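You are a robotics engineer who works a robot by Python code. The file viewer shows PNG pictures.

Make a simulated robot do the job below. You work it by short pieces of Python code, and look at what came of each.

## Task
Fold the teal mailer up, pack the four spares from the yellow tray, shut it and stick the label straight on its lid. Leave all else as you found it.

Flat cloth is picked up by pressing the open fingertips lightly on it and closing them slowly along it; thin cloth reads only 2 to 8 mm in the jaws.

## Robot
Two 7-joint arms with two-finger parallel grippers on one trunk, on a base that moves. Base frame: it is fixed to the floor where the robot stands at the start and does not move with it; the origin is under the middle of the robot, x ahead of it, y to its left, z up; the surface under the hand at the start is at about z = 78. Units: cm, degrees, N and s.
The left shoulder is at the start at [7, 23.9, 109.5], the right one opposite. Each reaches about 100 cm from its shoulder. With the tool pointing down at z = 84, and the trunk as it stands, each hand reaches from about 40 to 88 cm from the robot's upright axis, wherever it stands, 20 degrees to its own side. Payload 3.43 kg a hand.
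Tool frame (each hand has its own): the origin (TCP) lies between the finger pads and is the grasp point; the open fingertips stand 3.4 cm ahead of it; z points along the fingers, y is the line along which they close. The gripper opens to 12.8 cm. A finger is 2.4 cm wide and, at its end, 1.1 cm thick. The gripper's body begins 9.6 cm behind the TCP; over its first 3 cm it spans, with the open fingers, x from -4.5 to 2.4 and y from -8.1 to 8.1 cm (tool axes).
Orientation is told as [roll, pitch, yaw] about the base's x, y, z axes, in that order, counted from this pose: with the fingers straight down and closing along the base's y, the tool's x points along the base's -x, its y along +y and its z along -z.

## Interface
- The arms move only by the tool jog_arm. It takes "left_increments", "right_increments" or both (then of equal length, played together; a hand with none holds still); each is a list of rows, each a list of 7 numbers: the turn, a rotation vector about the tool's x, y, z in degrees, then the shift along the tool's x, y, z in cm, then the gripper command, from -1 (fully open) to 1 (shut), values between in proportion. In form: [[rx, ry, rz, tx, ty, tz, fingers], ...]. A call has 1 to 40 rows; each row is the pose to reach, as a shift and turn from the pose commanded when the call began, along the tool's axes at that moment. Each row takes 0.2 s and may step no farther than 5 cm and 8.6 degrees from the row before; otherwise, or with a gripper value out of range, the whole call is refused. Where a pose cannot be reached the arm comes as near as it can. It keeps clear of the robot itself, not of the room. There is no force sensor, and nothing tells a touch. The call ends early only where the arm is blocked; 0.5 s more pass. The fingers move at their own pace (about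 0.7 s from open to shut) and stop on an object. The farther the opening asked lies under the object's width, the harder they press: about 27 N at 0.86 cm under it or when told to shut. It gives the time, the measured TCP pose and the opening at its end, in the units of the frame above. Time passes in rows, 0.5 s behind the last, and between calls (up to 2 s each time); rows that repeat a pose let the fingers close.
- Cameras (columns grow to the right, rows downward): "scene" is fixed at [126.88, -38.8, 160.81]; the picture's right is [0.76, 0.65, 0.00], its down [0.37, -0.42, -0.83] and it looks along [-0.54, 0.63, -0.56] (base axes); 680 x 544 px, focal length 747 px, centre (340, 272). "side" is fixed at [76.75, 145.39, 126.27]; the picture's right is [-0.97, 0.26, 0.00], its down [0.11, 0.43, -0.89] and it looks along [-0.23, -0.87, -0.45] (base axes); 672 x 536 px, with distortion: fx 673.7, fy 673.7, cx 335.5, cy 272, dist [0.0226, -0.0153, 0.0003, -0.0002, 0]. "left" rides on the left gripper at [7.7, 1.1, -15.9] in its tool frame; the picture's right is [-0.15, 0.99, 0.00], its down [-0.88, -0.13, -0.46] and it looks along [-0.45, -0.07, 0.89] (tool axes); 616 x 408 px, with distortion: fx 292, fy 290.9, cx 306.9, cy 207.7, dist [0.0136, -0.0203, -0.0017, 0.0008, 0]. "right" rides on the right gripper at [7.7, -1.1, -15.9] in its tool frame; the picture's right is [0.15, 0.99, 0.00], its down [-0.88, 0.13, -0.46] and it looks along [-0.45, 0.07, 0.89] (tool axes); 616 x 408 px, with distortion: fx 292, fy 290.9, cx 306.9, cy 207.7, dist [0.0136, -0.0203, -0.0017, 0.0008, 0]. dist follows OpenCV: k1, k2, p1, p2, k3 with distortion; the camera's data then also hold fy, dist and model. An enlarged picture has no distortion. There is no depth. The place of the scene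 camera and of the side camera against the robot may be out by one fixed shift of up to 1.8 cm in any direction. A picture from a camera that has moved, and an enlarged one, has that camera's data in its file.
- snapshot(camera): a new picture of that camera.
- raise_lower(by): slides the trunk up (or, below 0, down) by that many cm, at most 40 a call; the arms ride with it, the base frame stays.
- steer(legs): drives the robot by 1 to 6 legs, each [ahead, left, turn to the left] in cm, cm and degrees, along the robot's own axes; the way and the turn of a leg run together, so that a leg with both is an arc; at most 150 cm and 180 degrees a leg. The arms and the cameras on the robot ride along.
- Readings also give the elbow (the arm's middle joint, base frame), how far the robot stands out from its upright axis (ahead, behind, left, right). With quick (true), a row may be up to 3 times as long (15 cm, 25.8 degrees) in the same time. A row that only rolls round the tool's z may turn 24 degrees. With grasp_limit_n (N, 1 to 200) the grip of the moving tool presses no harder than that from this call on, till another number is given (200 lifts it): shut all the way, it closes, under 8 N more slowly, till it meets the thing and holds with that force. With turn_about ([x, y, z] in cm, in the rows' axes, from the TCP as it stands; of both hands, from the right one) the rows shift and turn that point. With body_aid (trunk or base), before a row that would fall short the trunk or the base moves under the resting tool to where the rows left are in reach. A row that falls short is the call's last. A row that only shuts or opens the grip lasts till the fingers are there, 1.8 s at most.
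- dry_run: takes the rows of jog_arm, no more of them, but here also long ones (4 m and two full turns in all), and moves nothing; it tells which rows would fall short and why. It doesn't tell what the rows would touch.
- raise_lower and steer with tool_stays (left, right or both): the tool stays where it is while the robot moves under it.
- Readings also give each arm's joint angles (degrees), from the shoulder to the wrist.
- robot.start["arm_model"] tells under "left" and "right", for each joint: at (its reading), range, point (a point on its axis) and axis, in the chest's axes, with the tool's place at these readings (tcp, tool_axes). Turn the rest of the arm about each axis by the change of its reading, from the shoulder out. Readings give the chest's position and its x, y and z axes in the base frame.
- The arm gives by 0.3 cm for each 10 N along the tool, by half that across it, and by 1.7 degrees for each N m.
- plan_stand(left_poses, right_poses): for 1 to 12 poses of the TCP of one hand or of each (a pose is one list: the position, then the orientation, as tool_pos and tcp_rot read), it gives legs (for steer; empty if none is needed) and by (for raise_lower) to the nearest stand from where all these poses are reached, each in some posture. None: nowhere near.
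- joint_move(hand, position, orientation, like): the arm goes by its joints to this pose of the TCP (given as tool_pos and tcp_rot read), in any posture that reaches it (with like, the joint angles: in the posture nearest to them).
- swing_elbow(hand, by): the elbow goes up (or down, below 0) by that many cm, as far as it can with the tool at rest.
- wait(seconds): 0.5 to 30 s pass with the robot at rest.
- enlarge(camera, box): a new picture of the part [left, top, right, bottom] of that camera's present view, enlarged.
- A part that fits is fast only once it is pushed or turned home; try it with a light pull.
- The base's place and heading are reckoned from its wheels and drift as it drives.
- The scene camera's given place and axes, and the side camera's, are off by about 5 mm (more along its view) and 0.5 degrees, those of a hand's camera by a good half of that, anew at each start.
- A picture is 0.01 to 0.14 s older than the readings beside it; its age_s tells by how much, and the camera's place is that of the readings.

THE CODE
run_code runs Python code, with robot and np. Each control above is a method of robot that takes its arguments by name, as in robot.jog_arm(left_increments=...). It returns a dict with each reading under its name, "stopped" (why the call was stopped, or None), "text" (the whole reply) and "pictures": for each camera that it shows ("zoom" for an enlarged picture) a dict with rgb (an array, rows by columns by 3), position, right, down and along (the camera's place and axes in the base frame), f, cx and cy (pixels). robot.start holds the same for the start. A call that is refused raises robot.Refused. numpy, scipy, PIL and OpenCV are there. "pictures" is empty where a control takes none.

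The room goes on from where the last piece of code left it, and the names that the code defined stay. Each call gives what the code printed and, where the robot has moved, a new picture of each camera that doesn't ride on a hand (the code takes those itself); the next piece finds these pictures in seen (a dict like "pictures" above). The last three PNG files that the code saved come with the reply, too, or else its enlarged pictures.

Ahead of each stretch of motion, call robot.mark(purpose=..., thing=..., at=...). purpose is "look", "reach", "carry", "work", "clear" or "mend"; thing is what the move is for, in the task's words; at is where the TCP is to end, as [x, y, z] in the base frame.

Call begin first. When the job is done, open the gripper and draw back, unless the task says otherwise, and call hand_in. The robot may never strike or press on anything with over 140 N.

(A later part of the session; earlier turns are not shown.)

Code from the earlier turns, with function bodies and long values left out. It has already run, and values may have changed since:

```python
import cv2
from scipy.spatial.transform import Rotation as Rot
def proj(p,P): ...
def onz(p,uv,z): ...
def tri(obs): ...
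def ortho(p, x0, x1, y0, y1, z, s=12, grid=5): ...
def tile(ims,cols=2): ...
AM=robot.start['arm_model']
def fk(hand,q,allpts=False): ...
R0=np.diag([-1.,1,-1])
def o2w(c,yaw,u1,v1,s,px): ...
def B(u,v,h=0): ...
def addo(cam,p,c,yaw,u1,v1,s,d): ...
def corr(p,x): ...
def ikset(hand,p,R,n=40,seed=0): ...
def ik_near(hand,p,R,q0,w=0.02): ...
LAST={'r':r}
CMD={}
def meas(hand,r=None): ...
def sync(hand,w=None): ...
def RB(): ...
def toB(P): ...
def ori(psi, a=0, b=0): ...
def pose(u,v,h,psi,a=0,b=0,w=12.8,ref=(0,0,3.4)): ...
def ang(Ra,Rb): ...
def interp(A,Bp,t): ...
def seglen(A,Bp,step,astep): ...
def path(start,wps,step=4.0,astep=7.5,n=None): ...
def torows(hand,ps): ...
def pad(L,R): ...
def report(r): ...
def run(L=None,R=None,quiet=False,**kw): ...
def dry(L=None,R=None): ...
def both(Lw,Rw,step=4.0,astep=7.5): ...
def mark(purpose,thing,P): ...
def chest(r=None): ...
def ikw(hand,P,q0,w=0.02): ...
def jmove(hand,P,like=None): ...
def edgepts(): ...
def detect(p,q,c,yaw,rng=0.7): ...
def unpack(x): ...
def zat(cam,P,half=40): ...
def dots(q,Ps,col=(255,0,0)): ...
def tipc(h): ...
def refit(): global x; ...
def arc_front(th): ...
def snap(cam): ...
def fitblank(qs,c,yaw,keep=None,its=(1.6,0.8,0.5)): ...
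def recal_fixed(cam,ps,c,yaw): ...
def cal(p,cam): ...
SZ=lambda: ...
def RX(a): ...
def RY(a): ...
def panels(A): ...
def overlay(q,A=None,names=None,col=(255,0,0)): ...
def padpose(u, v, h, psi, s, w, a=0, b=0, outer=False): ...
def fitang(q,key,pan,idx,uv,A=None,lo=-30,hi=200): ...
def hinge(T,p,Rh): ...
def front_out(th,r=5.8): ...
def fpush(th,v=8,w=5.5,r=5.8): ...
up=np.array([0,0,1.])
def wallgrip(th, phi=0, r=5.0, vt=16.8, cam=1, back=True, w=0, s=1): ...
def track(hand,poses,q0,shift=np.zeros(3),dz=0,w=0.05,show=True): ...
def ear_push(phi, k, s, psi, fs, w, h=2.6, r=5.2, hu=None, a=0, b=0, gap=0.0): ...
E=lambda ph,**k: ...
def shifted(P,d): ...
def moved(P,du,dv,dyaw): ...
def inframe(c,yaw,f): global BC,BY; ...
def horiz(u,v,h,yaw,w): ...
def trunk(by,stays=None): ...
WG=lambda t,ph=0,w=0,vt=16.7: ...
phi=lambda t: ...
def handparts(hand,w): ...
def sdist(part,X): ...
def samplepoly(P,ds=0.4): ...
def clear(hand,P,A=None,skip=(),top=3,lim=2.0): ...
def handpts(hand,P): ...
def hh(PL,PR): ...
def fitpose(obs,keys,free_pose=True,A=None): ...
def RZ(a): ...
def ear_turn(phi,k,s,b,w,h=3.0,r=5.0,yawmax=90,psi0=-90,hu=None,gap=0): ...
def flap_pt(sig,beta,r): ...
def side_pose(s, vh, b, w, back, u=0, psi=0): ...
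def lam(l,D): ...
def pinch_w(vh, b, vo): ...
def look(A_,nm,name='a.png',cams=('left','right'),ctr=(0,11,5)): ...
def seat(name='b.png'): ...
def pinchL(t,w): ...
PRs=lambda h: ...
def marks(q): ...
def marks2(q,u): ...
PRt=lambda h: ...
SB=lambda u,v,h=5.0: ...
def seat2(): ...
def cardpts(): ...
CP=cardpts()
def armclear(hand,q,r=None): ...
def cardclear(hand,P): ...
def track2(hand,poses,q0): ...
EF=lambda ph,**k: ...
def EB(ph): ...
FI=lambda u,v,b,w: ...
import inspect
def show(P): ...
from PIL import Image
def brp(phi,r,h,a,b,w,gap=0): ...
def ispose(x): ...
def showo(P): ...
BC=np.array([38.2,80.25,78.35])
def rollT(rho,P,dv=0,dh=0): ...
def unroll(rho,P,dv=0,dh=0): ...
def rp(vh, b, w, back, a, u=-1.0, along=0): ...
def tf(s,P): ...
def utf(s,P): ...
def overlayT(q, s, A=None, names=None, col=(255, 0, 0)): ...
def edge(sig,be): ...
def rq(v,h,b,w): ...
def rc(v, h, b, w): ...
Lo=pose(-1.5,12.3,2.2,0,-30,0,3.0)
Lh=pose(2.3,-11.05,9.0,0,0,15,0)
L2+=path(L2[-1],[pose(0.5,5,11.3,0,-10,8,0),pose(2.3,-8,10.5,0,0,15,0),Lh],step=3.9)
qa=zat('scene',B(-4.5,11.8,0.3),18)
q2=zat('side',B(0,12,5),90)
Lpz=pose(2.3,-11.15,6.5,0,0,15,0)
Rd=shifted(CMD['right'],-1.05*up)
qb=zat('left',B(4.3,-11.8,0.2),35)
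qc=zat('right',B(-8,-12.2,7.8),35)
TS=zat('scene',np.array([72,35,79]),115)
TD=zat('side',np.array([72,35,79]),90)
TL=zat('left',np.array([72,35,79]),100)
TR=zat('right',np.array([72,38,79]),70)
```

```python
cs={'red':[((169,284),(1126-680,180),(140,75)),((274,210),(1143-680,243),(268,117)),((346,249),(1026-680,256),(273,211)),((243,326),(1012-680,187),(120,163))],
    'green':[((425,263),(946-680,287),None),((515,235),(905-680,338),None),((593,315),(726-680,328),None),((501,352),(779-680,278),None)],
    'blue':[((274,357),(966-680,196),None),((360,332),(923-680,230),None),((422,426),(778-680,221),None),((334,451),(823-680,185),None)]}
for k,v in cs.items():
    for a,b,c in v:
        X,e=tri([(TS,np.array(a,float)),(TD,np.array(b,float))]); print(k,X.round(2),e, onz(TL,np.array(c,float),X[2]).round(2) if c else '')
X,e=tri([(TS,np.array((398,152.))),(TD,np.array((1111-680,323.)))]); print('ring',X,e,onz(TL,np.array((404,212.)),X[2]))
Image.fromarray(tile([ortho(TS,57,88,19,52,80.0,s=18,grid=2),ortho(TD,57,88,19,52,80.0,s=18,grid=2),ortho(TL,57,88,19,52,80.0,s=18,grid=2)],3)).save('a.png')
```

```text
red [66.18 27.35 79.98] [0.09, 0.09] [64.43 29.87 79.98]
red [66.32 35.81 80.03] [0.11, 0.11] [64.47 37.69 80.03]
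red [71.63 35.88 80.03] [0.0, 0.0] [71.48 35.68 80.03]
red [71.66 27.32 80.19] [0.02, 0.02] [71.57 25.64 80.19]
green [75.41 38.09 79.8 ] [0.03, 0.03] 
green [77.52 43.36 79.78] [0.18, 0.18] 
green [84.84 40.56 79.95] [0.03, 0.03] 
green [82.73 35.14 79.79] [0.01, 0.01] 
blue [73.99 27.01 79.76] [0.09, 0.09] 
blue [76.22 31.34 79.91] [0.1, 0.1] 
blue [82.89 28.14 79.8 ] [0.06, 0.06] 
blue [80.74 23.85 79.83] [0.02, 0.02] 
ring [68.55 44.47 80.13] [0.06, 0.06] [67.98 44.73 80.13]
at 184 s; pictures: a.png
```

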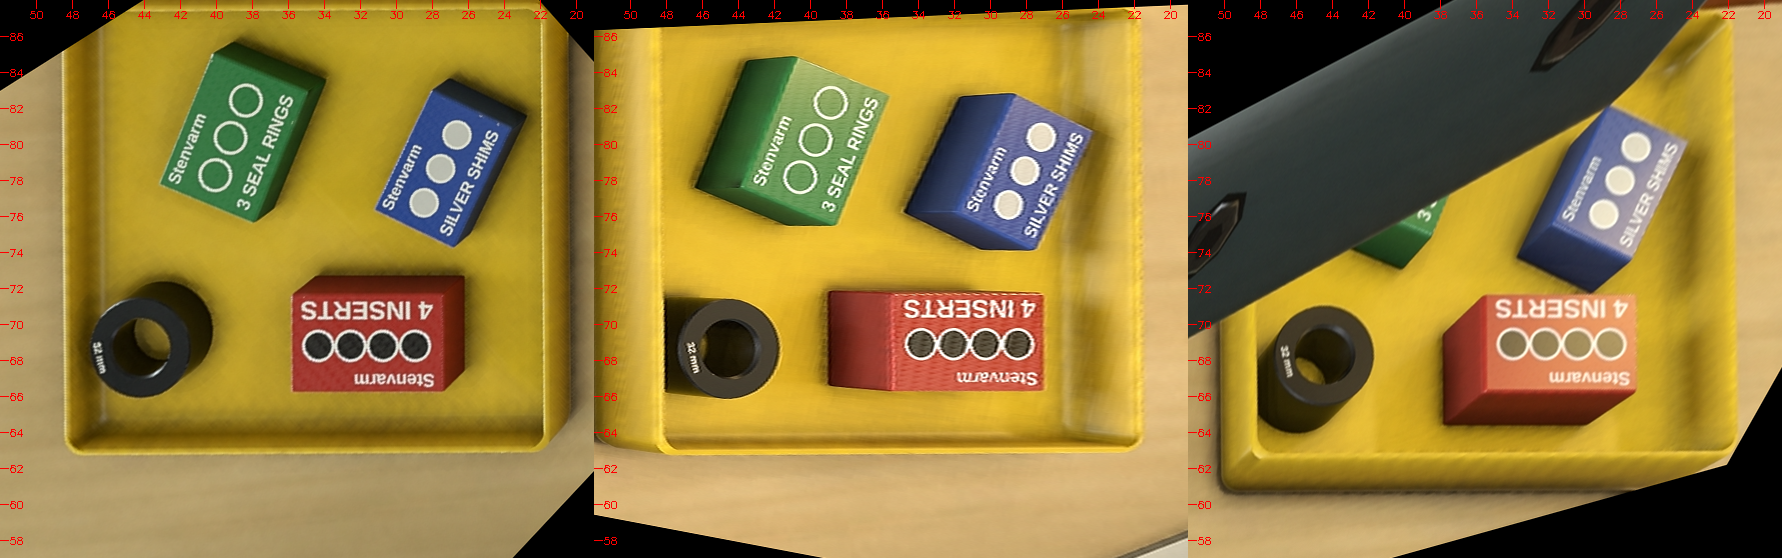

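```python
def wpose(x,y,z,yaw,w,lean=0,ldir=180):
    # tips at (x,y,z), closing axis at yaw+90; upper hand leans by lean toward azimuth ldir
    ax=np.array([-np.sin(np.radians(ldir)),np.cos(np.radians(ldir)),0])
    R=Rot.from_rotvec(np.radians(lean)*ax).as_matrix()@RZ(yaw)@R0
    return (np.array([x,y,z])-R@np.array([0,0,3.4]),R,w)
SPR={'ring':(68.55,44.5,-70,5.5),'red':(68.95,31.6,0,8.5),'green':(80.1,39.3,-21.4,5.75),'blue':(78.46,27.6,-25.4,4.85)}
c,A_c=chest(); q0=np.array(LAST['r']['right_joint angles'])
t,T,pts=fk('right',q0,True); print('shoulder',c+A_c@pts[1],np.linalg.norm(pts[3]-pts[1]),np.linalg.norm(pts[5]-pts[3]),np.linalg.norm(t-pts[5]),AM['right']['range'])
def ikz(hand,P,q0,dz=0,w=0.02):
    c,A=chest(); c=c+[0,0,dz]; q,e=ik_near(hand,A.T@(P[0]-c),A.T@P[1],np.array(q0,float),w)
    t,T,pts=fk(hand,q,True); Pp=[c+A@p for p in (pts[1],pts[3],pts[5])]; out=[]
    for a,b in ((Pp[0],Pp[1]),(Pp[1],Pp[2])):
        s=np.clip(((CP-a)@(b-a))/((b-a)@(b-a)),0,1); out.append(np.linalg.norm(CP-(a+s[:,None]*(b-a)),axis=1).min())
    return q,e,Pp[1],round(float(min(out)),1)
for k,(x,y,yaw,w) in SPR.items():
    for dz in (0,-8):
        for lean in (0,10,20):
            P=wpose(x,y,78.6,yaw,w,lean,180+yaw if k!='ring' else 180)
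            q,e,el,cl=ikz('right',P,[90,25,-110,50,-90,50,-120],dz)
            print(k,dz,lean,q.round(0),round(e,2),el.round(0),cl)
```

```text
shoulder [  3.66  40.21 133.7 ] 42.96216131008002 33.811072013705896 23.60034728322092 [[-66.0, 170.0], [-23.0, 147.0], [-147.0, 147.0], [2.0, 144.0], [-164.0, 164.0], [-115.0, 115.0], [-172.0, 172.0]]
ring 0 0 [ 70.  28. -99.  56. -95.  65. -72.] 0.0 [ 43.  28. 120.] 11.5
ring 0 10 [  69.   34.  -99.   70. -109.   59.  -58.] 0.0 [ 41.  24. 120.] 9.9
ring 0 20 [  66.   37.  -97.   80. -126.   56.  -45.] 0.0 [ 39.  22. 119.] 7.2
ring -8 0 [  78.   32. -100.   65.  -93.   70.  -67.] 0.0 [ 43.  25. 117.] 9.5
ring -8 10 [  76.   37.  -99.   78. -106.   65.  -56.] 0.0 [ 41.  22. 117.] 8.0
ring -8 20 [  73.   41.  -97.   88. -122.   62.  -45.] 0.0 [ 40.  19. 115.] 5.5
red 0 0 [  69.   37.  -98.   53.  -91.   64. -155.] 0.0 [ 40.  22. 120.] 10.0
red 0 10 [  70.   43. -102.   67. -102.   53. -142.] 0.0 [ 38.  18. 122.] 8.6
red 0 20 [  69.   48. -104.   77. -118.   45. -126.] 0.0 [ 36.  15. 122.] 6.1
red -8 0 [  77.   42.  -99.   63.  -91.   70. -150.] 0.0 [ 40.  19. 117.] 8.1
red -8 10 [  77.   48. -101.   76. -101.   60. -139.] 0.0 [ 38.  15. 118.] 6.8
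red -8 20 [  76.   52. -102.   86. -115.   53. -127.] 0.0 [ 36.  12. 118.] 4.6
green 0 0 [  71.   12. -111.   10.  -69.   63. -154.] 3.78 [ 44.  40. 119.] 12.8
green 0 10 [  69.   11. -103.   10.  -82.   58. -150.] 0.61 [ 44.  41. 118.] 12.1
green 0 20 [  70.   23. -102.   40. -106.   51. -121.] 0.0 [ 43.  32. 119.] 11.4
green -8 0 [  76.   13. -110.   10.  -70.   71. -154.] 1.81 [ 45.  40. 115.] 9.8
green -8 10 [  76.   22.  -98.   35.  -94.   65. -135.] 0.0 [ 45.  32. 115.] 9.6
green -8 20 [  77.   29. -103.   54. -107.   58. -116.] 0.0 [ 44.  28. 116.] 9.3
blue 0 0 [  70.   21. -107.   10.  -70.   64. -158.] 3.33 [ 43.  34. 118.] 11.6
blue 0 10 [  67.   20.  -92.   10.  -89.   58. -155.] 0.05 [ 43.  34. 118.] 10.8
blue 0 20 [  69.   33. -101.   45. -105.   49. -124.] 0.0 [ 41.  24. 120.] 9.7
blue -8 0 [  76.   21. -109.   10.  -69.   71. -159.] 1.35 [ 45.  33. 115.] 8.9
blue -8 10 [  75.   33.  -97.   40.  -93.   64. -137.] 0.0 [ 43.  25. 116.] 8.5
blue -8 20 [  76.   39. -102.   57. -107.   56. -119.] 0.0 [ 41.  21. 117.] 7.6
at 184 s; pictures: none, as the robot has not moved
```

```python
BC_a=BC.copy(); DBOX=np.array([12.3,-1.75,0]); BC=BC_a+DBOX
def wingp(s,phi,camfar,w,r=5.2,h=19.2,hu=9.0,a=0):
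    # vertical hand on the wing (s=+1 left), folded by phi
    t=np.radians(phi); e=np.array([-np.sin(t),s*np.cos(t)])
    psi=s*(phi-90)+(0 if camfar else 180)
    return pose(hu+r*e[0],s*11.5+r*e[1],h,psi,a,0,w)
for hand,s,seeds in (('left',1,([60,20,-80,80,70,-90,20],[60,20,-80,80,70,-90,-150],[60,20,-80,80,-110,90,20])),('right',-1,([75,20,-110,80,-100,90,-20],[75,20,-110,80,-100,90,-160],[75,20,-80,80,70,-90,0]))):
    for camfar in (True,False):
        for sd in seeds:
            out=[]; q=sd
            for phi in (0,45,95,143):
                q,e,el,cl=ikz(hand,wingp(s,phi,camfar,0),q,0,0.01); out.append((q.round(0).astype(int).tolist(),round(float(e),1)))
            if max(o[1] for o in out)<0.5: print(hand,camfar,out[0],out[2],out[3],el.round(0))
BC=BC_a.copy()
```

```text
left True ([81, 40, -89, 90, 83, -84, -33], 0.0) ([80, 37, -89, 99, 81, -86, 75], 0.0) ([79, 31, -88, 93, 81, -87, 122], 0.0) [ 32. 112. 127.]
left True ([74, 39, -79, 90, 78, -91, -34], 0.0) ([73, 36, -79, 99, 77, -93, 73], 0.0) ([72, 31, -77, 93, 75, -94, 120], 0.0) [ 31. 112. 123.]
left False ([83, 40, -93, 90, -96, 83, -32], 0.0) ([86, 37, -99, 99, -95, 79, 75], 0.0) ([87, 31, -100, 93, -93, 79, 123], 0.0) [ 32. 112. 131.]
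right True ([82, 18, -92, 74, 84, -84, -41], 0.0) ([85, 16, -97, 85, 86, -82, 67], 0.0) ([85, 10, -96, 77, 87, -82, 113], 0.0) [ 46.  42. 130.]
right False ([87, 17, -99, 74, -90, 80, -41], 0.0) ([88, 16, -101, 85, -91, 78, 67], 0.0) ([88, 10, -101, 77, -90, 78, 113], 0.0) [ 47.  42. 131.]
right False ([86, 17, -99, 74, -90, 80, -41], 0.0) ([88, 16, -101, 85, -91, 78, 67], 0.0) ([88, 10, -101, 77, -90, 78, 113], 0.0) [ 47.  42. 131.]
at 184 s; pictures: none, as the robot has not moved
```

```python
R0c=CMD['right']; Rn=shifted(R0c,0.55*up)
La_=pose(2.3,-11.05,9.2,0,0,15,0); Lb_=pose(1.5,-7,12,-5,0,12,0)
BC=BC_a+DBOX
Lpark=wingp(1,0,True,3.5,r=6.5,h=25)
Lmid=pose(-4,17,24,-65,0,0,2.5)
BC=BC_a.copy()
L3=[La_]+path(La_,[Lb_,Lmid,Lpark],step=4.3,astep=8.2)
n=len(L3)
sR=np.clip((np.arange(n)-2)/7,0,1); sR=sR*sR*(3-2*sR)
R3=[shifted(Rn,DBOX*s+up*(0.5*min(1,4*s,4*(1-s)) if i>0 else 0)) for i,s in enumerate(sR)]
for i in range(n):
    Pl=shifted(L3[i],-DBOX*sR[i]); print(i,round(sR[i],2),show(Pl)[0],clear('left',Pl,top=2,lim=3),hh(L3[i],R3[i]))
qs=track2('right',R3,LAST['r']['right_joint angles']); print([armclear('right',q) for q in qs],qs[-1].round(0))
d=dry(L=L3,R=R3)
```

```text
0 0.0 [  2.3 -11.    9.2] [(1.38, 'tip-', 'IR'), (1.43, 'tip-', 'SR')] 2.6
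1 0.0 [ 1.6 -7.6 11.6] [] 4.2
2 0.0 [ 2.1 -4.9 13.3] [(2.8, 'bump', 'T')] 5.7
3 0.06 [ 2.2 -2.2 14.8] [(2.62, 'bump', 'T')] 5.8
4 0.2 [ 1.3  1.  16.4] [(2.84, 'body', 'T')] 6.9
5 0.39 [-0.1  4.4 18. ] [] 9.1
6 0.61 [-1.8  8.  19.5] [] 11.5
7 0.8 [-3.2 11.4 21.1] [] 14.4
8 0.94 [-4.1 14.6 22.7] [] 17.5
9 1.0 [-3.4 17.  24. ] [] 20.3
10 1.0 [ 0.7 17.4 24.4] [] 21.7
11 1.0 [ 4.9 17.7 24.7] [] 23.6
12 1.0 [ 9. 18. 25.] [] 26.0
[9.0, 9.0, 9.0, 9.2, 9.6, 9.9, 10.0, 10.1, 10.0, 10.0, 10.0, 10.0, 10.0] [  72.   21. -115.  105. -147.   68.  -82.]
every row is in reach
at 184 s; pictures: scene, side
```

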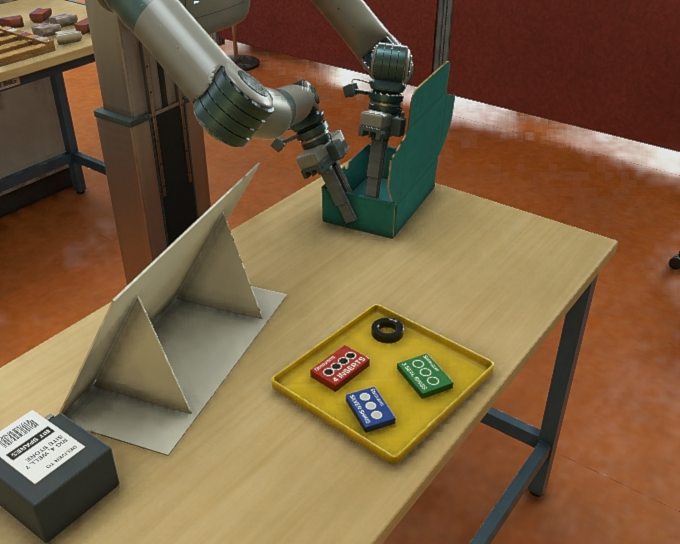

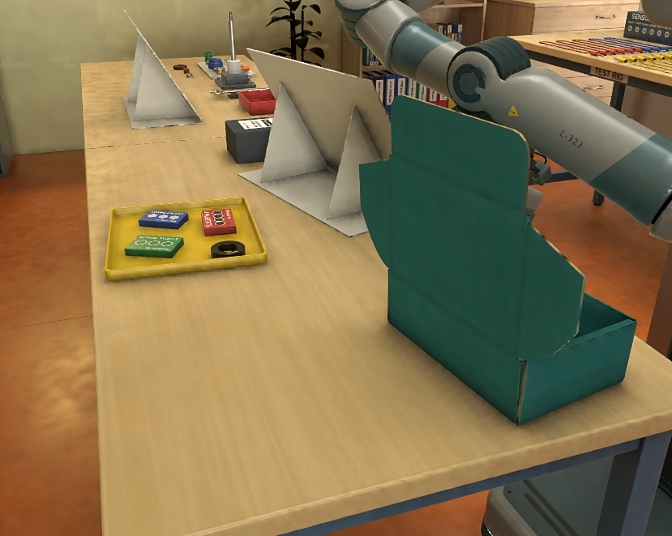

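```python
mark('carry','folded mailer',R3[-1])
r=run(L=L3,R=R3,grasp_limit_n=200)
BC=BC_a+DBOX
qr=snap('right'); ql=snap('left'); q1=zat('scene',B(0,-5,12),130); q2=zat('side',B(0,0,14),230)
Image.fromarray(tile([overlay(q1),overlay(q2),overlay(qr,names=['base','SR','IR','F']),overlay(ql,names=['base','SL','IL','F','WL'])])).save('a.png')
```

```text
left tip [20.41 13.66 25.06] err [0.03 0.6  0.06] rot err [-0.   0.4  0.5] w 3.51 q [75, 41, -71, 92, 79, -100, -34] elb [-1. 39. 48.]
right tip [ 10.45 -17.28   2.05] err [ 0.05 -0.02 -0.27] rot err [ 0.89 -0.   -0.25] w 0.92 q [72, 22, -115, 106, -148, 67, -81] elb [ -8. -47.  41.]
t 186.9 stopped None chest [-5.97, 63.44, 133.54]
at 187 s; pictures: scene, side, a.png
```

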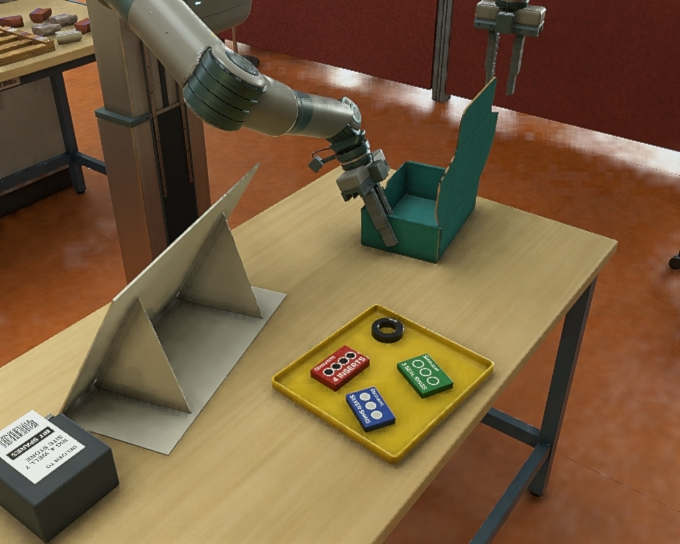

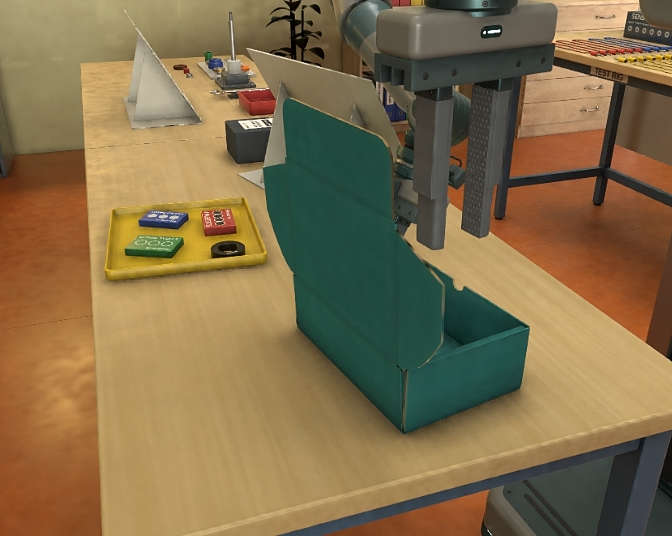

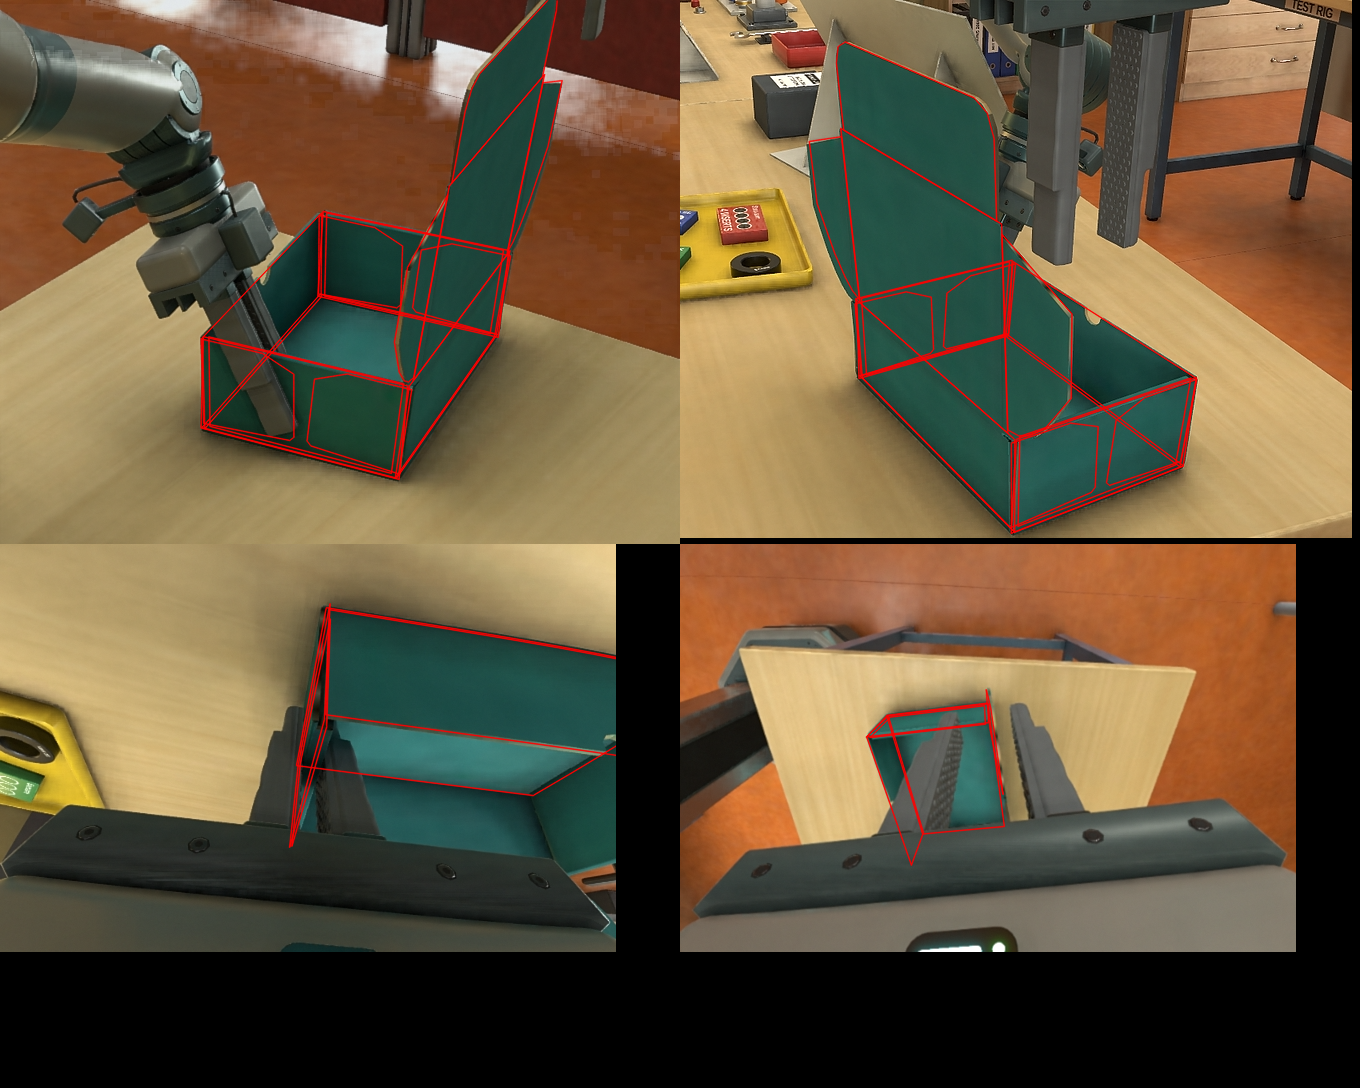

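```python
def grasp(k,z,w):
    x,y,yaw,wd=SPR[k]; lean=LEAN[k]
    return wpose(x,y,z,yaw,w,lean,180+yaw)
LEAN={'green':18,'blue':17,'red':3,'ring':0}
def chk(ps,hand='right',A=None,lim=2.5,q0=None):
    qs=track2(hand,ps,LAST['r'][hand+'_joint angles'] if q0 is None else q0)
    oth=CMD['left' if hand=='right' else 'right']
    for i,(P,q) in enumerate(zip(ps,qs)):
        print(i,show(P)[0],(P[0]+3.4*P[1][:,2]).round(1),round(P[2],1),clear(hand,P,A,top=1,lim=lim),'hh',hh(oth,P) if hand=='right' else hh(P,oth),'card',cardclear(hand,P),armclear(hand,q))
    print(qs[-1].round(0)); return qs
c0=CMD['right']; o1=(c0[0],c0[1],3.4)
G1=grasp('green',83.5,8.4)
toG=[o1,pose(-2.0,-12.4,5.6,0,-27,0,3.6),pose(-2.6,-12.5,9.2,0,-25,0,3.6)]
toG+=path(toG[-1],[pose(-2,-15,11,-2,-24,0,4.5),pose(4,-25,10.5,-10,-20,0,8.4),pose(13,-31.5,9.5,-20,-18,0,8.4),shifted(G1,np.array([-2.5,2.5,1.5])),G1],step=4.6)
qs=chk(toG); d=dry(R=toG+[grasp('green',78.95,8.4)])
```

```text
0 [ -1.  -12.4   2.3] [52.8 66.3 80.7] 3.4 [(1.38, 'tip+', 'FR')] hh 26.0 card 18.4 10.0
1 [ -2.  -12.4   5.6] [51.8 66.  83.9] 3.6 [(1.45, 'tip+', 'FR')] hh 25.7 card 17.2 12.0
2 [ -2.6 -12.5   9.2] [51.3 65.8 87.6] 3.6 [(1.64, 'tip+', 'IR')] hh 25.2 card 16.3 14.9
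3 [ -1.5 -15.8  11. ] [53.2 62.8 89.3] 4.8 [(2.46, 'tip+', 'IR')] hh 27.0 card 13.6 15.6
4 [  0.6 -19.4  10.8] [56.2 60.  89.1] 6.2 [] hh 29.3 card 12.1 15.2
5 [  2.7 -22.9  10.6] [59.2 57.2 89. ] 7.6 [] hh 31.8 card 11.4 15.1
6 [  5.3 -26.   10.4] [62.5 54.9 88.7] 8.4 [] hh 34.2 card 10.2 15.6
7 [  8.6 -28.4  10. ] [66.3 53.4 88.3] 8.4 [] hh 36.1 card 11.3 16.6
8 [ 12.  -30.8   9.6] [70.2 52.  88. ] 8.4 [] hh 38.1 card 13.6 17.3
9 [ 13.9 -34.3   8.8] [72.9 49.1 87.1] 8.4 [] hh 40.9 card 15.3 17.2
10 [ 15.1 -38.3   7.7] [75.2 45.6 86.1] 8.4 [] hh 43.5 card 16.9 16.9
11 [ 16.4 -42.3   6.7] [77.4 42.1 85.1] 8.4 [] hh 45.8 card 18.9 16.5
12 [ 18.2 -45.6   5.2] [80.1 39.3 83.5] 8.4 [] hh 49.2 card 20.8 15.3
[  76.   27. -105.   48. -103.   55. -120.]
every row is in reach
at 187 s; pictures: scene, side
```

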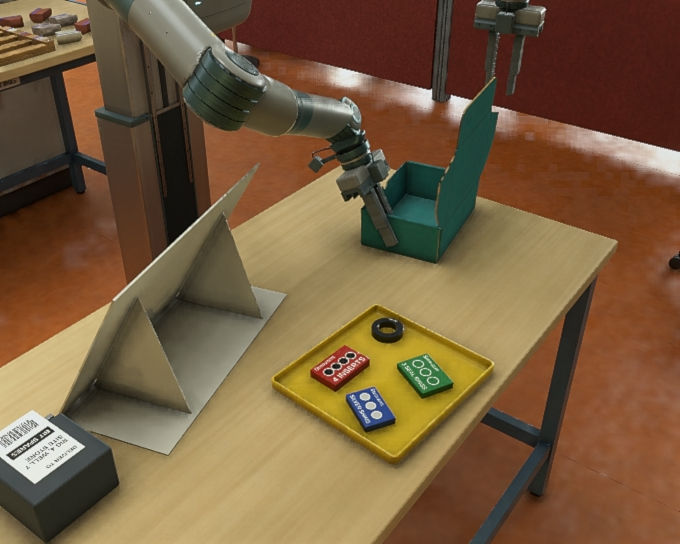

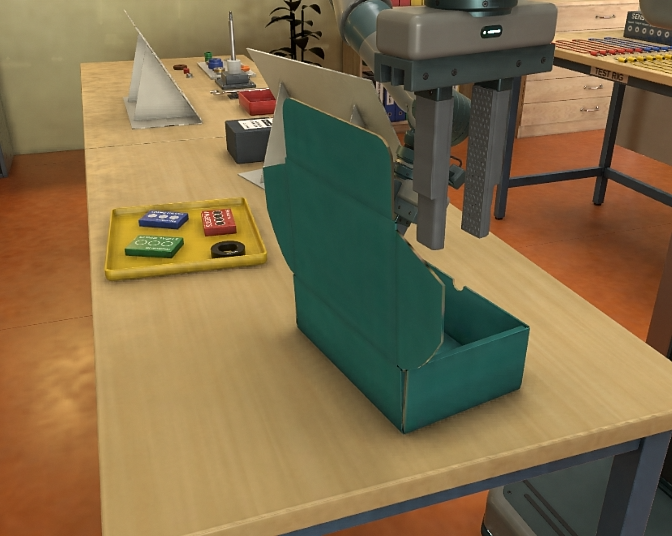

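```python
toG[2]=pose(-2.7,-12.5,9.8,0,-25,0,3.6)
mark('reach','green box of seal rings',grasp('green',78.95,8.4))
r=run(R=toG); print(armclear('right',r['right_joint angles']))
qr=snap('right'); q1=zat('scene',np.array([76,37,81]),115); q2=zat('scene',B(0,-12,7),60)
def drawpts(q,pts,col=(255,0,0),im=None):
    im=q['rgb'].copy() if im is None else im
    for p in pts:
        u=proj(q,np.array(p,float)); cv2.circle(im,(int(round(u[0])),int(round(u[1]))),3,col,1)
    return im
COR=[(66.18,27.35,80.05),(66.32,35.81,80.05),(71.63,35.88,80.05),(71.66,27.32,80.05),(75.41,38.09,79.83),(77.52,43.36,79.83),(84.84,40.56,79.83),(82.73,35.14,79.83),(73.99,27.01,79.83),(76.22,31.34,79.83),(82.89,28.14,79.83),(80.74,23.85,79.83),(68.55,44.5,80.1)]
Image.fromarray(tile([drawpts(qr,COR+tipc('right')),drawpts(q1,tipc('right')),q2['rgb'],ortho(qr,62,88,20,50,79.85,s=18,grid=2)])).save('a.png')
```

```text
left tip [ 9.12 18.51 25.04] err [0.13 0.51 0.04] rot err [-0.   0.2  0.4] w 3.51 q [75, 41, -71, 93, 79, -99, -33] elb [-13.  44.  47.]
right tip [ 18.45 -45.64   4.14] err [ 0.26 -0.08 -0.99] rot err [1.15 0.26 0.04] w 8.43 q [75, 26, -105, 46, -100, 54, -122] elb [-19. -45.  44.]
t 190.4 stopped None chest [-5.97, 63.32, 133.69]
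14.9
at 190 s; pictures: scene, side, a.png
```

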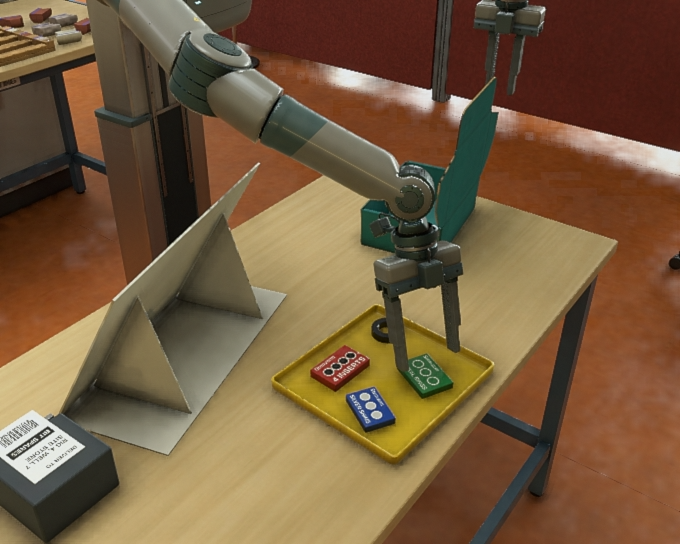

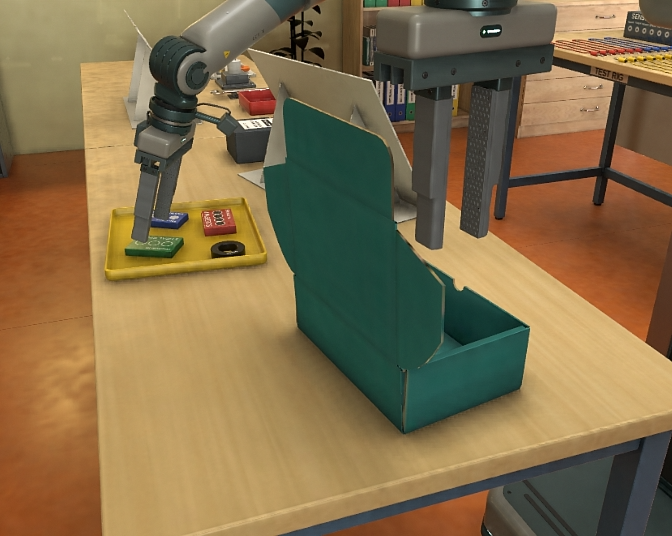

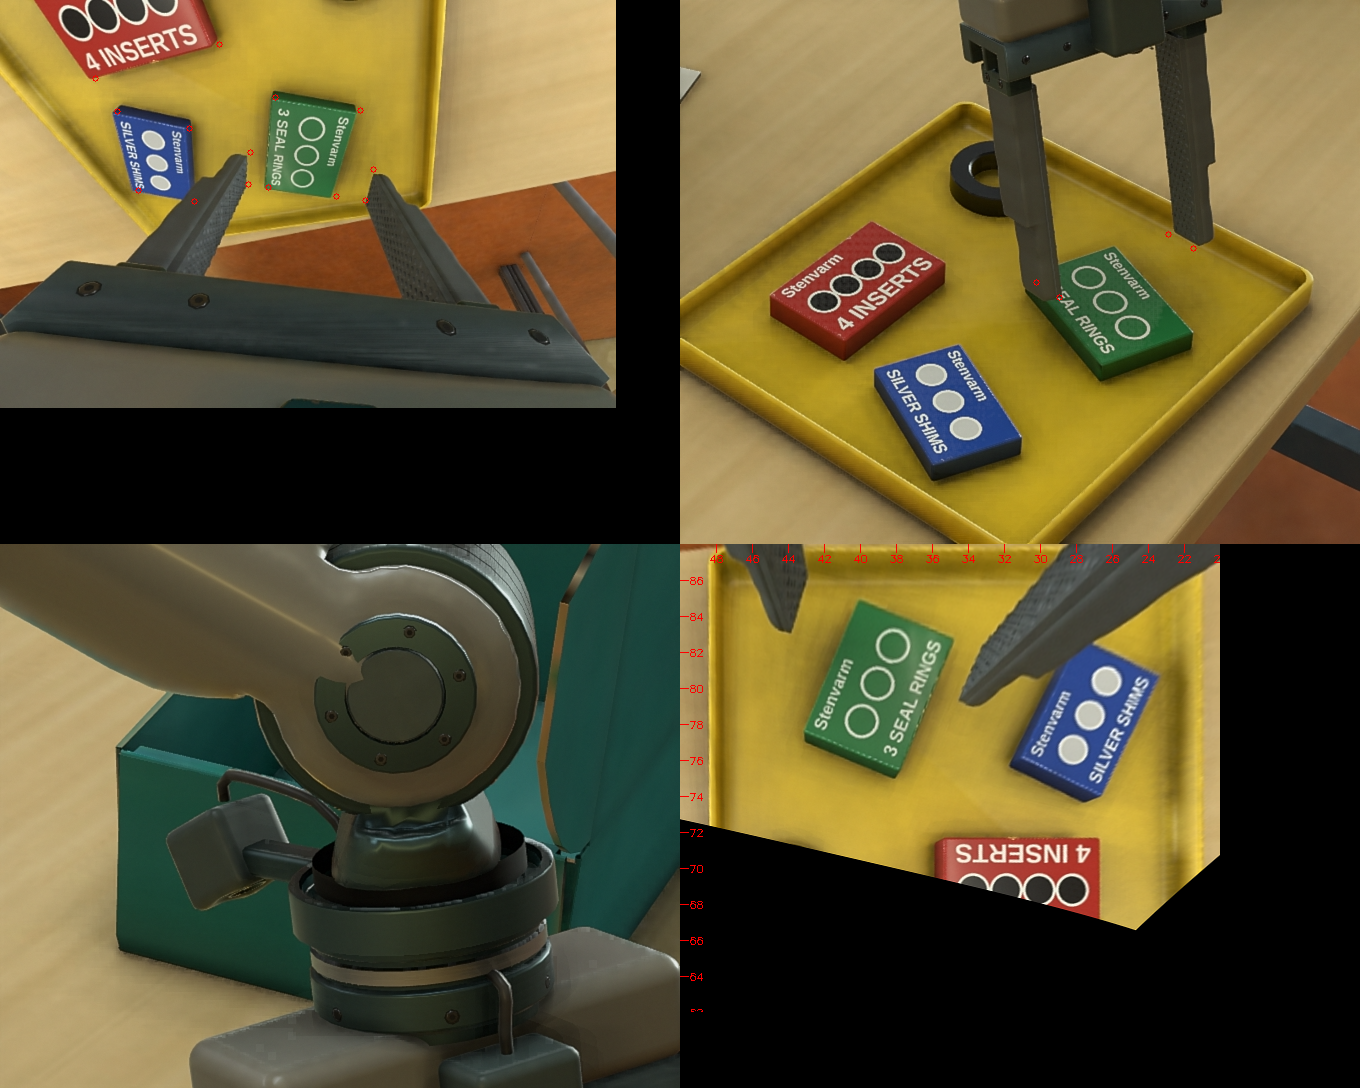

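```python
raw=robot.snapshot(camera='right'); pr_=raw['pictures']['right']
p,R=meas('right'); print(np.array(pr_['position'])-(p+R@np.array([7.7,-1.1,-15.9])), [k for k in raw if k not in ('pictures','text')])
print(raw['text'][:600])
def live(hand):
    pic=robot.snapshot(camera=hand)['pictures'][hand]; s=1 if hand=='left' else -1
    Rc=np.c_[pic['right'],pic['down'],pic['along']]
    M=np.c_[[-0.15*s,0.99,0],[-0.88,-0.13*s,-0.46],[-0.45,-0.07*s,0.89]]; U,_,Vt=np.linalg.svd(M); M=U@Vt
    R=Rc@M.T; return np.array(pic['position'])-R@np.array([7.7,1.1*s,-15.9]),R
pl_,Rl_=live('right'); print(pl_-CMD['right'][0], p-CMD['right'][0])
```

```text
[ 0.1  -0.11  0.1 ] ['stopped', 'taken']
taken
[ 0.3  -0.18 -0.94] [ 0.27 -0.01 -0.99]
at 190 s; pictures: none, as the robot has not moved
```

```python
OFF=np.array([-0.27,-0.35,0.97])
def pick(k,z,wopen,squeeze=0.6,off=OFF,pre=None):
    P=shifted(grasp(k,z,wopen),off); wd=SPR[k][3]
    rows=(pre if pre is not None else path(CMD['right'],[P],step=2.2))+[(P[0],P[1],wd-squeeze)]
    return P,rows
Pg,rows=pick('green',78.98,8.4)
mark('reach','green box of seal rings',Pg)
r=run(R=rows); wg=r['right_width']
w=CMD['right'][2]
def to_box(P,place,psi,a,w,hi=11.6):
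    u,v=place
    Pl=pose(u,v,0.9,psi,a,0,w); 
    wps=[shifted((P[0],P[1],w),3.5*up),pose(13,-31.5,9.5,-20,min(a,-12),0,w),pose(3,-23,hi,-8,min(a,-12),0,w),pose(min(u,1.5),-12,hi,0,min(a,-8),0,w),pose(u-0.6,v-1.2,hi-1,psi,a,0,w),pose(u-0.2,v,6.5,psi,a,0,w),pose(u,v,2.6,psi,a,0,w)]
    return path((P[0],P[1],w),wps,step=4.6)+[pose(u,v,1.4,psi,a,0,w),Pl]
cg=to_box(Pg,(3.4,4.5),0,-18,w)
qs=chk(cg)
qr=snap('right'); Image.fromarray(tile([qr['rgb'],zat('scene',np.array([80,39,80]),50)['rgb']])).save('a.png')
```

```text
left tip [ 9.13 18.52 25.01] err [0.15 0.52 0.01] rot err [-0.   0.3  0.5] w 3.51 q [75, 41, -71, 93, 79, -99, -34] elb [-13.  44.  48.]
right tip [ 18.08 -45.85   0.6 ] err [ 0.24 -0.02 -0.98] rot err [1.   0.38 0.18] w 5.66 q [72, 24, -105, 40, -100, 51, -124] elb [-19. -44.  42.]
t 192.7 stopped None chest [-5.97, 63.33, 133.68]
0 [ 17.6 -45.    5.4] [79.3 39.7 83.7] 5.2 [] hh 48.9 card 19.9 15.6
1 [ 16.2 -40.8   6.6] [76.9 43.4 85. ] 5.2 [] hh 46.0 card 17.9 16.3
2 [ 14.8 -36.6   7.9] [74.4 47.1 86.3] 5.2 [] hh 43.2 card 16.0 16.8
3 [ 13.3 -32.4   9.2] [71.9 50.7 87.6] 5.2 [] hh 39.6 card 14.6 17.3
4 [ 10.4 -29.3  10. ] [68.3 53.  88.4] 5.2 [] hh 36.7 card 12.7 17.3
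5 [  7.1 -26.4  10.7] [64.3 54.9 89.1] 5.2 [] hh 34.3 card 11.5 17.0
6 [  3.7 -23.6  11.5] [60.3 56.7 89.8] 5.2 [] hh 31.8 card 11.6 16.6
7 [  2.5 -19.5  11.6] [58.1 60.3 89.9] 5.2 [] hh 28.1 card 14.4 17.3
8 [  1.9 -15.1  11.6] [56.3 64.4 89.9] 5.2 [] hh 24.3 card 17.2 18.3
9 [  1.6 -10.7  11.5] [54.9 68.6 89.9] 5.2 [] hh 20.8 card 20.6 19.3
10 [ 2.  -6.3 11.2] [54.1 73.  89.6] 5.2 [] hh 16.7 card 24.6 20.2
11 [ 2.4 -1.8 10.9] [53.3 77.4 89.3] 5.2 [] hh 12.6 card 28.7 21.0
12 [ 2.7  2.6 10.6] [52.5 81.7 89. ] 5.2 [] hh 8.6 card 32.9 21.6
13 [3.1 4.3 7. ] [52.4 83.5 85.4] 5.2 [] hh 7.9 card 34.8 20.2
14 [3.4 4.5 2.6] [52.6 83.7 80.9] 5.2 [(2.23, 'tip+', 'base')] hh 8.9 card 35.6 18.3
15 [3.4 4.5 1.4] [52.6 83.7 79.8] 5.2 [(1.03, 'tip+', 'base')] hh 9.5 card 35.9 17.8
16 [3.4 4.5 0.9] [52.6 83.7 79.2] 5.2 [(0.53, 'tip-', 'base')] hh 9.7 card 36.0 17.6
[  71.   -3. -111.   76. -124.   64.  -94.]
at 193 s; pictures: scene, side, a.png
```

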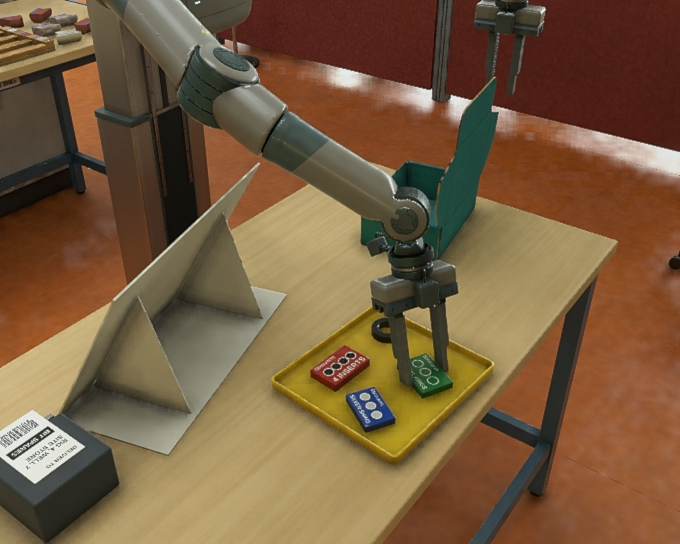

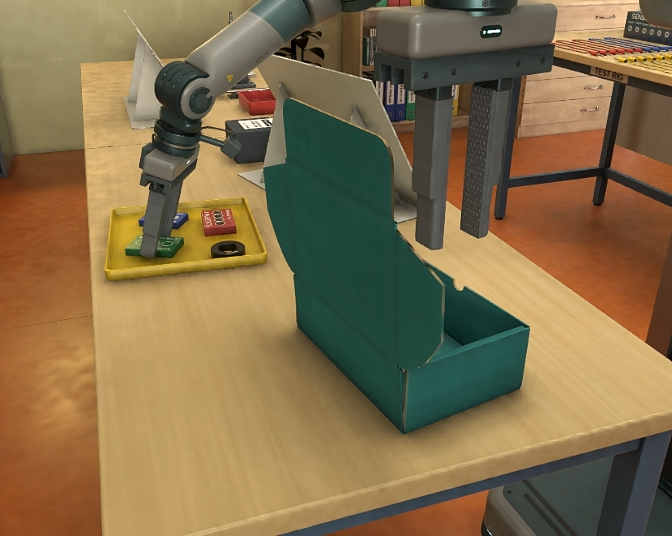

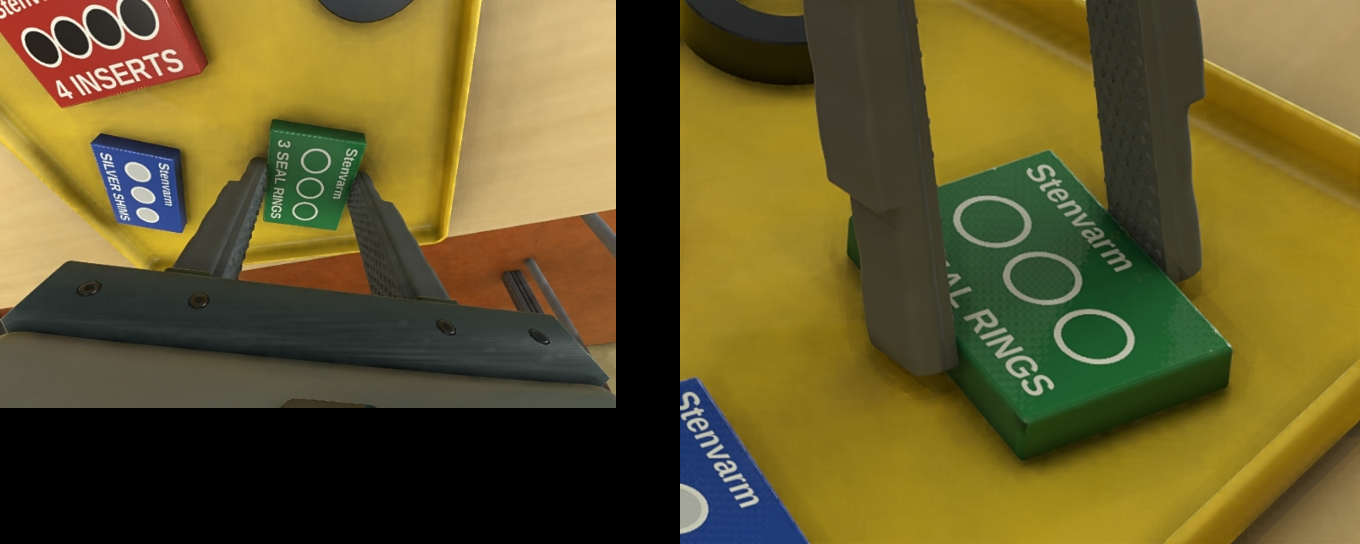

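```python
def place(rows,u,v,psi,a,htip,wopen,thing):
    w=rows[-1][2]
    mark('carry',thing,rows[-1])
    r=run(R=rows[:-2]+[pose(u,v,htip+1.2,psi,a,0,w)])
    p,R=meas('right'); err=p-CMD['right'][0]
    Pl=shifted(pose(u,v,htip+0.05,psi,a,0,w),-err*np.array([0.8,0.8,1]))
    return Pl,err
Pl,err=place(cg,3.4,4.5,0,-18,0.62,7.4,'green box of seal rings')
qr=snap('right'); Image.fromarray(tile([overlay(qr,names=['base']),zat('scene',B(0,0,3),60)['rgb']])).save('a.png')
print(err,show(Pl))
```

```text
left tip [ 9.13 18.71 24.94] err [ 0.14  0.72 -0.06] rot err [-0.1  0.3  0.5] w 3.51 q [75, 41, -71, 92, 79, -99, -34] elb [-13.  44.  48.]
right tip [3.4  4.47 1.86] err [ 0.01 -0.09  0.05] rot err [ 1.05  0.2  -0.16] w 5.66 q [73, -2, -112, 78, -123, 63, -93] elb [-14. -25.  42.]
t 197.2 stopped None chest [-5.99, 63.49, 133.84]
[ 0.03 -0.08  0.05] (array([3.4, 4.6, 0.6]), array([ 0.31, -0.  , -0.95]), array([0., 1., 0.]), 5.2)
at 197 s; pictures: scene, side, a.png
```

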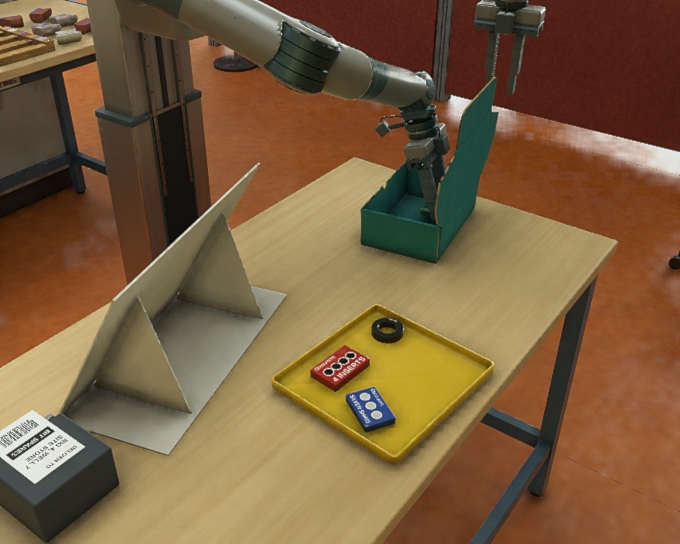

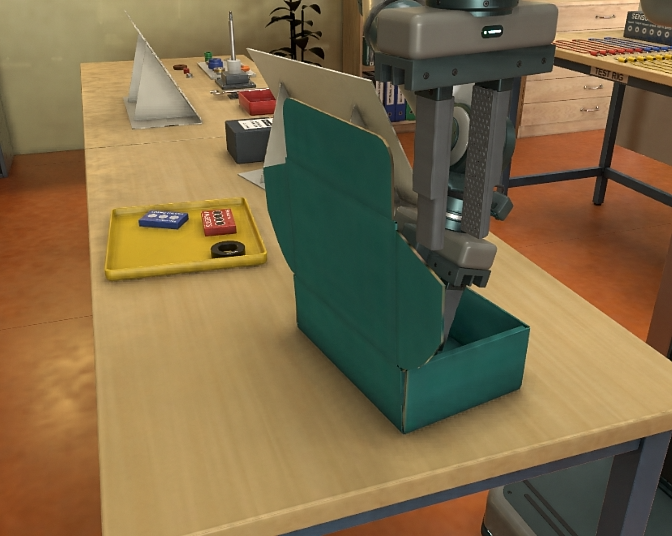

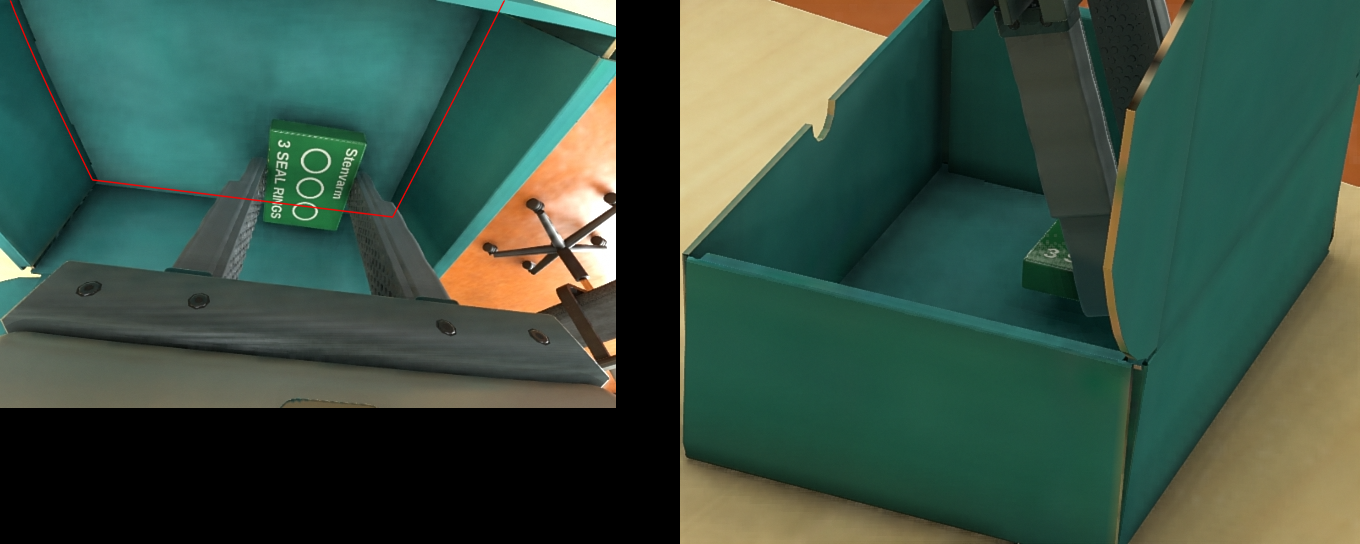

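```python
def from_box(Pl,u,v,psi,a,wopen,G,wg,hi=10.3):
    wps=[pose(u-0.3,v,6.5,psi,a,0,wopen),pose(u-0.8,v-1.5,hi-0.3,psi,a,0,wopen),pose(min(u,1.5),-12,hi+0.3,0,min(a,-8),0,wg),pose(3,-23,hi+0.3,-8,min(a,-12),0,wg),pose(12,-32,9.5,-18,-12,0,wg),shifted(G,np.array([-1.5,2.5,2.5])),G]
    return path((Pl[0],Pl[1],wopen),wps,step=4.7)
Gb=shifted(grasp('blue',81.8,7.4),OFF)
rel=[Pl,(Pl[0],Pl[1],7.2)]
tb=from_box(Pl,3.4,4.5,0,-18,7.2,Gb,7.4)
qs=chk(tb)
if min(armclear('right',q) for q in qs)>8.5:
    mark('carry','green box of seal rings',Pl); r=run(R=rel,quiet=True)
    mark('reach','blue box of silver shims',grasp('blue',78.95,7.4)); r=run(R=tb); print(armclear('right',r['right_joint angles']))
    qr=snap('right'); q1=zat('scene',np.array([76,30,81]),90)
    Image.fromarray(tile([drawpts(qr,COR+tipc('right')),drawpts(q1,tipc('right')),zat('scene',B(0,0,3),60)['rgb']])).save('a.png')
```

```text
0 [3.2 4.5 5.3] [52.4 83.7 83.6] 7.2 [] hh 8.2 card 35.1 20.1
1 [2.7 3.2 9.6] [52.2 82.3 87.9] 7.2 [] hh 8.4 card 33.4 21.9
2 [ 2.3 -1.2 10.2] [53.  78.  88.5] 7.3 [] hh 12.1 card 29.2 21.3
3 [ 2.  -5.8 10.4] [53.9 73.4 88.7] 7.3 [] hh 16.4 card 24.9 20.3
4 [  1.6 -10.4  10.5] [54.8 68.9 88.9] 7.4 [] hh 20.8 card 20.8 19.2
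5 [  1.9 -15.   10.6] [56.3 64.5 88.9] 7.4 [(2.39, 'tip+', 'IR')] hh 24.6 card 17.1 18.0
6 [  2.5 -19.6  10.6] [58.1 60.3 88.9] 7.4 [] hh 28.5 card 14.3 16.9
7 [  3.8 -23.8  10.5] [60.5 56.5 88.8] 7.4 [] hh 32.2 card 11.4 16.4
8 [  7.  -27.1  10.1] [64.4 54.3 88.5] 7.4 [] hh 34.9 card 11.7 17.4
9 [ 10.3 -30.3   9.7] [68.4 52.  88.1] 7.4 [] hh 37.5 card 13.7 18.3
10 [ 12.1 -34.2   9.2] [71.1 48.7 87.6] 7.4 [] hh 41.1 card 14.9 18.2
11 [ 12.2 -38.9   8.7] [72.5 44.2 87. ] 7.4 [] hh 45.2 card 14.6 17.5
12 [ 12.2 -43.6   8.1] [73.8 39.6 86.5] 7.4 [] hh 49.2 card 14.5 16.8
13 [ 12.3 -48.4   7.6] [75.2 35.1 85.9] 7.4 [] hh 52.9 card 14.6 16.1
14 [ 12.4 -53.1   7. ] [76.5 30.5 85.4] 7.4 [] hh 56.5 card 14.9 15.4
15 [ 13.2 -56.7   4.4] [78.2 27.2 82.8] 7.4 [] hh 60.2 card 15.9 13.5
[  75.   36. -106.   49.  -98.   52. -125.]
left tip [ 9.07 18.64 24.92] err [ 0.09  0.64 -0.08] rot err [-0.   0.3  0.4] w 3.51 q [75, 41, -71, 93, 79, -100, -34] elb [-13.  45.  47.]
right tip [ 13.   -56.74   3.65] err [-0.18 -0.06 -0.76] rot err [ 1.11 -0.04 -0.14] w 7.35 q [75, 37, -107, 50, -97, 52, -125] elb [-23. -52.  45.]
t 202.5 stopped None chest [-5.93, 63.16, 133.61]
13.0
at 203 s; pictures: scene, side, a.png
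```

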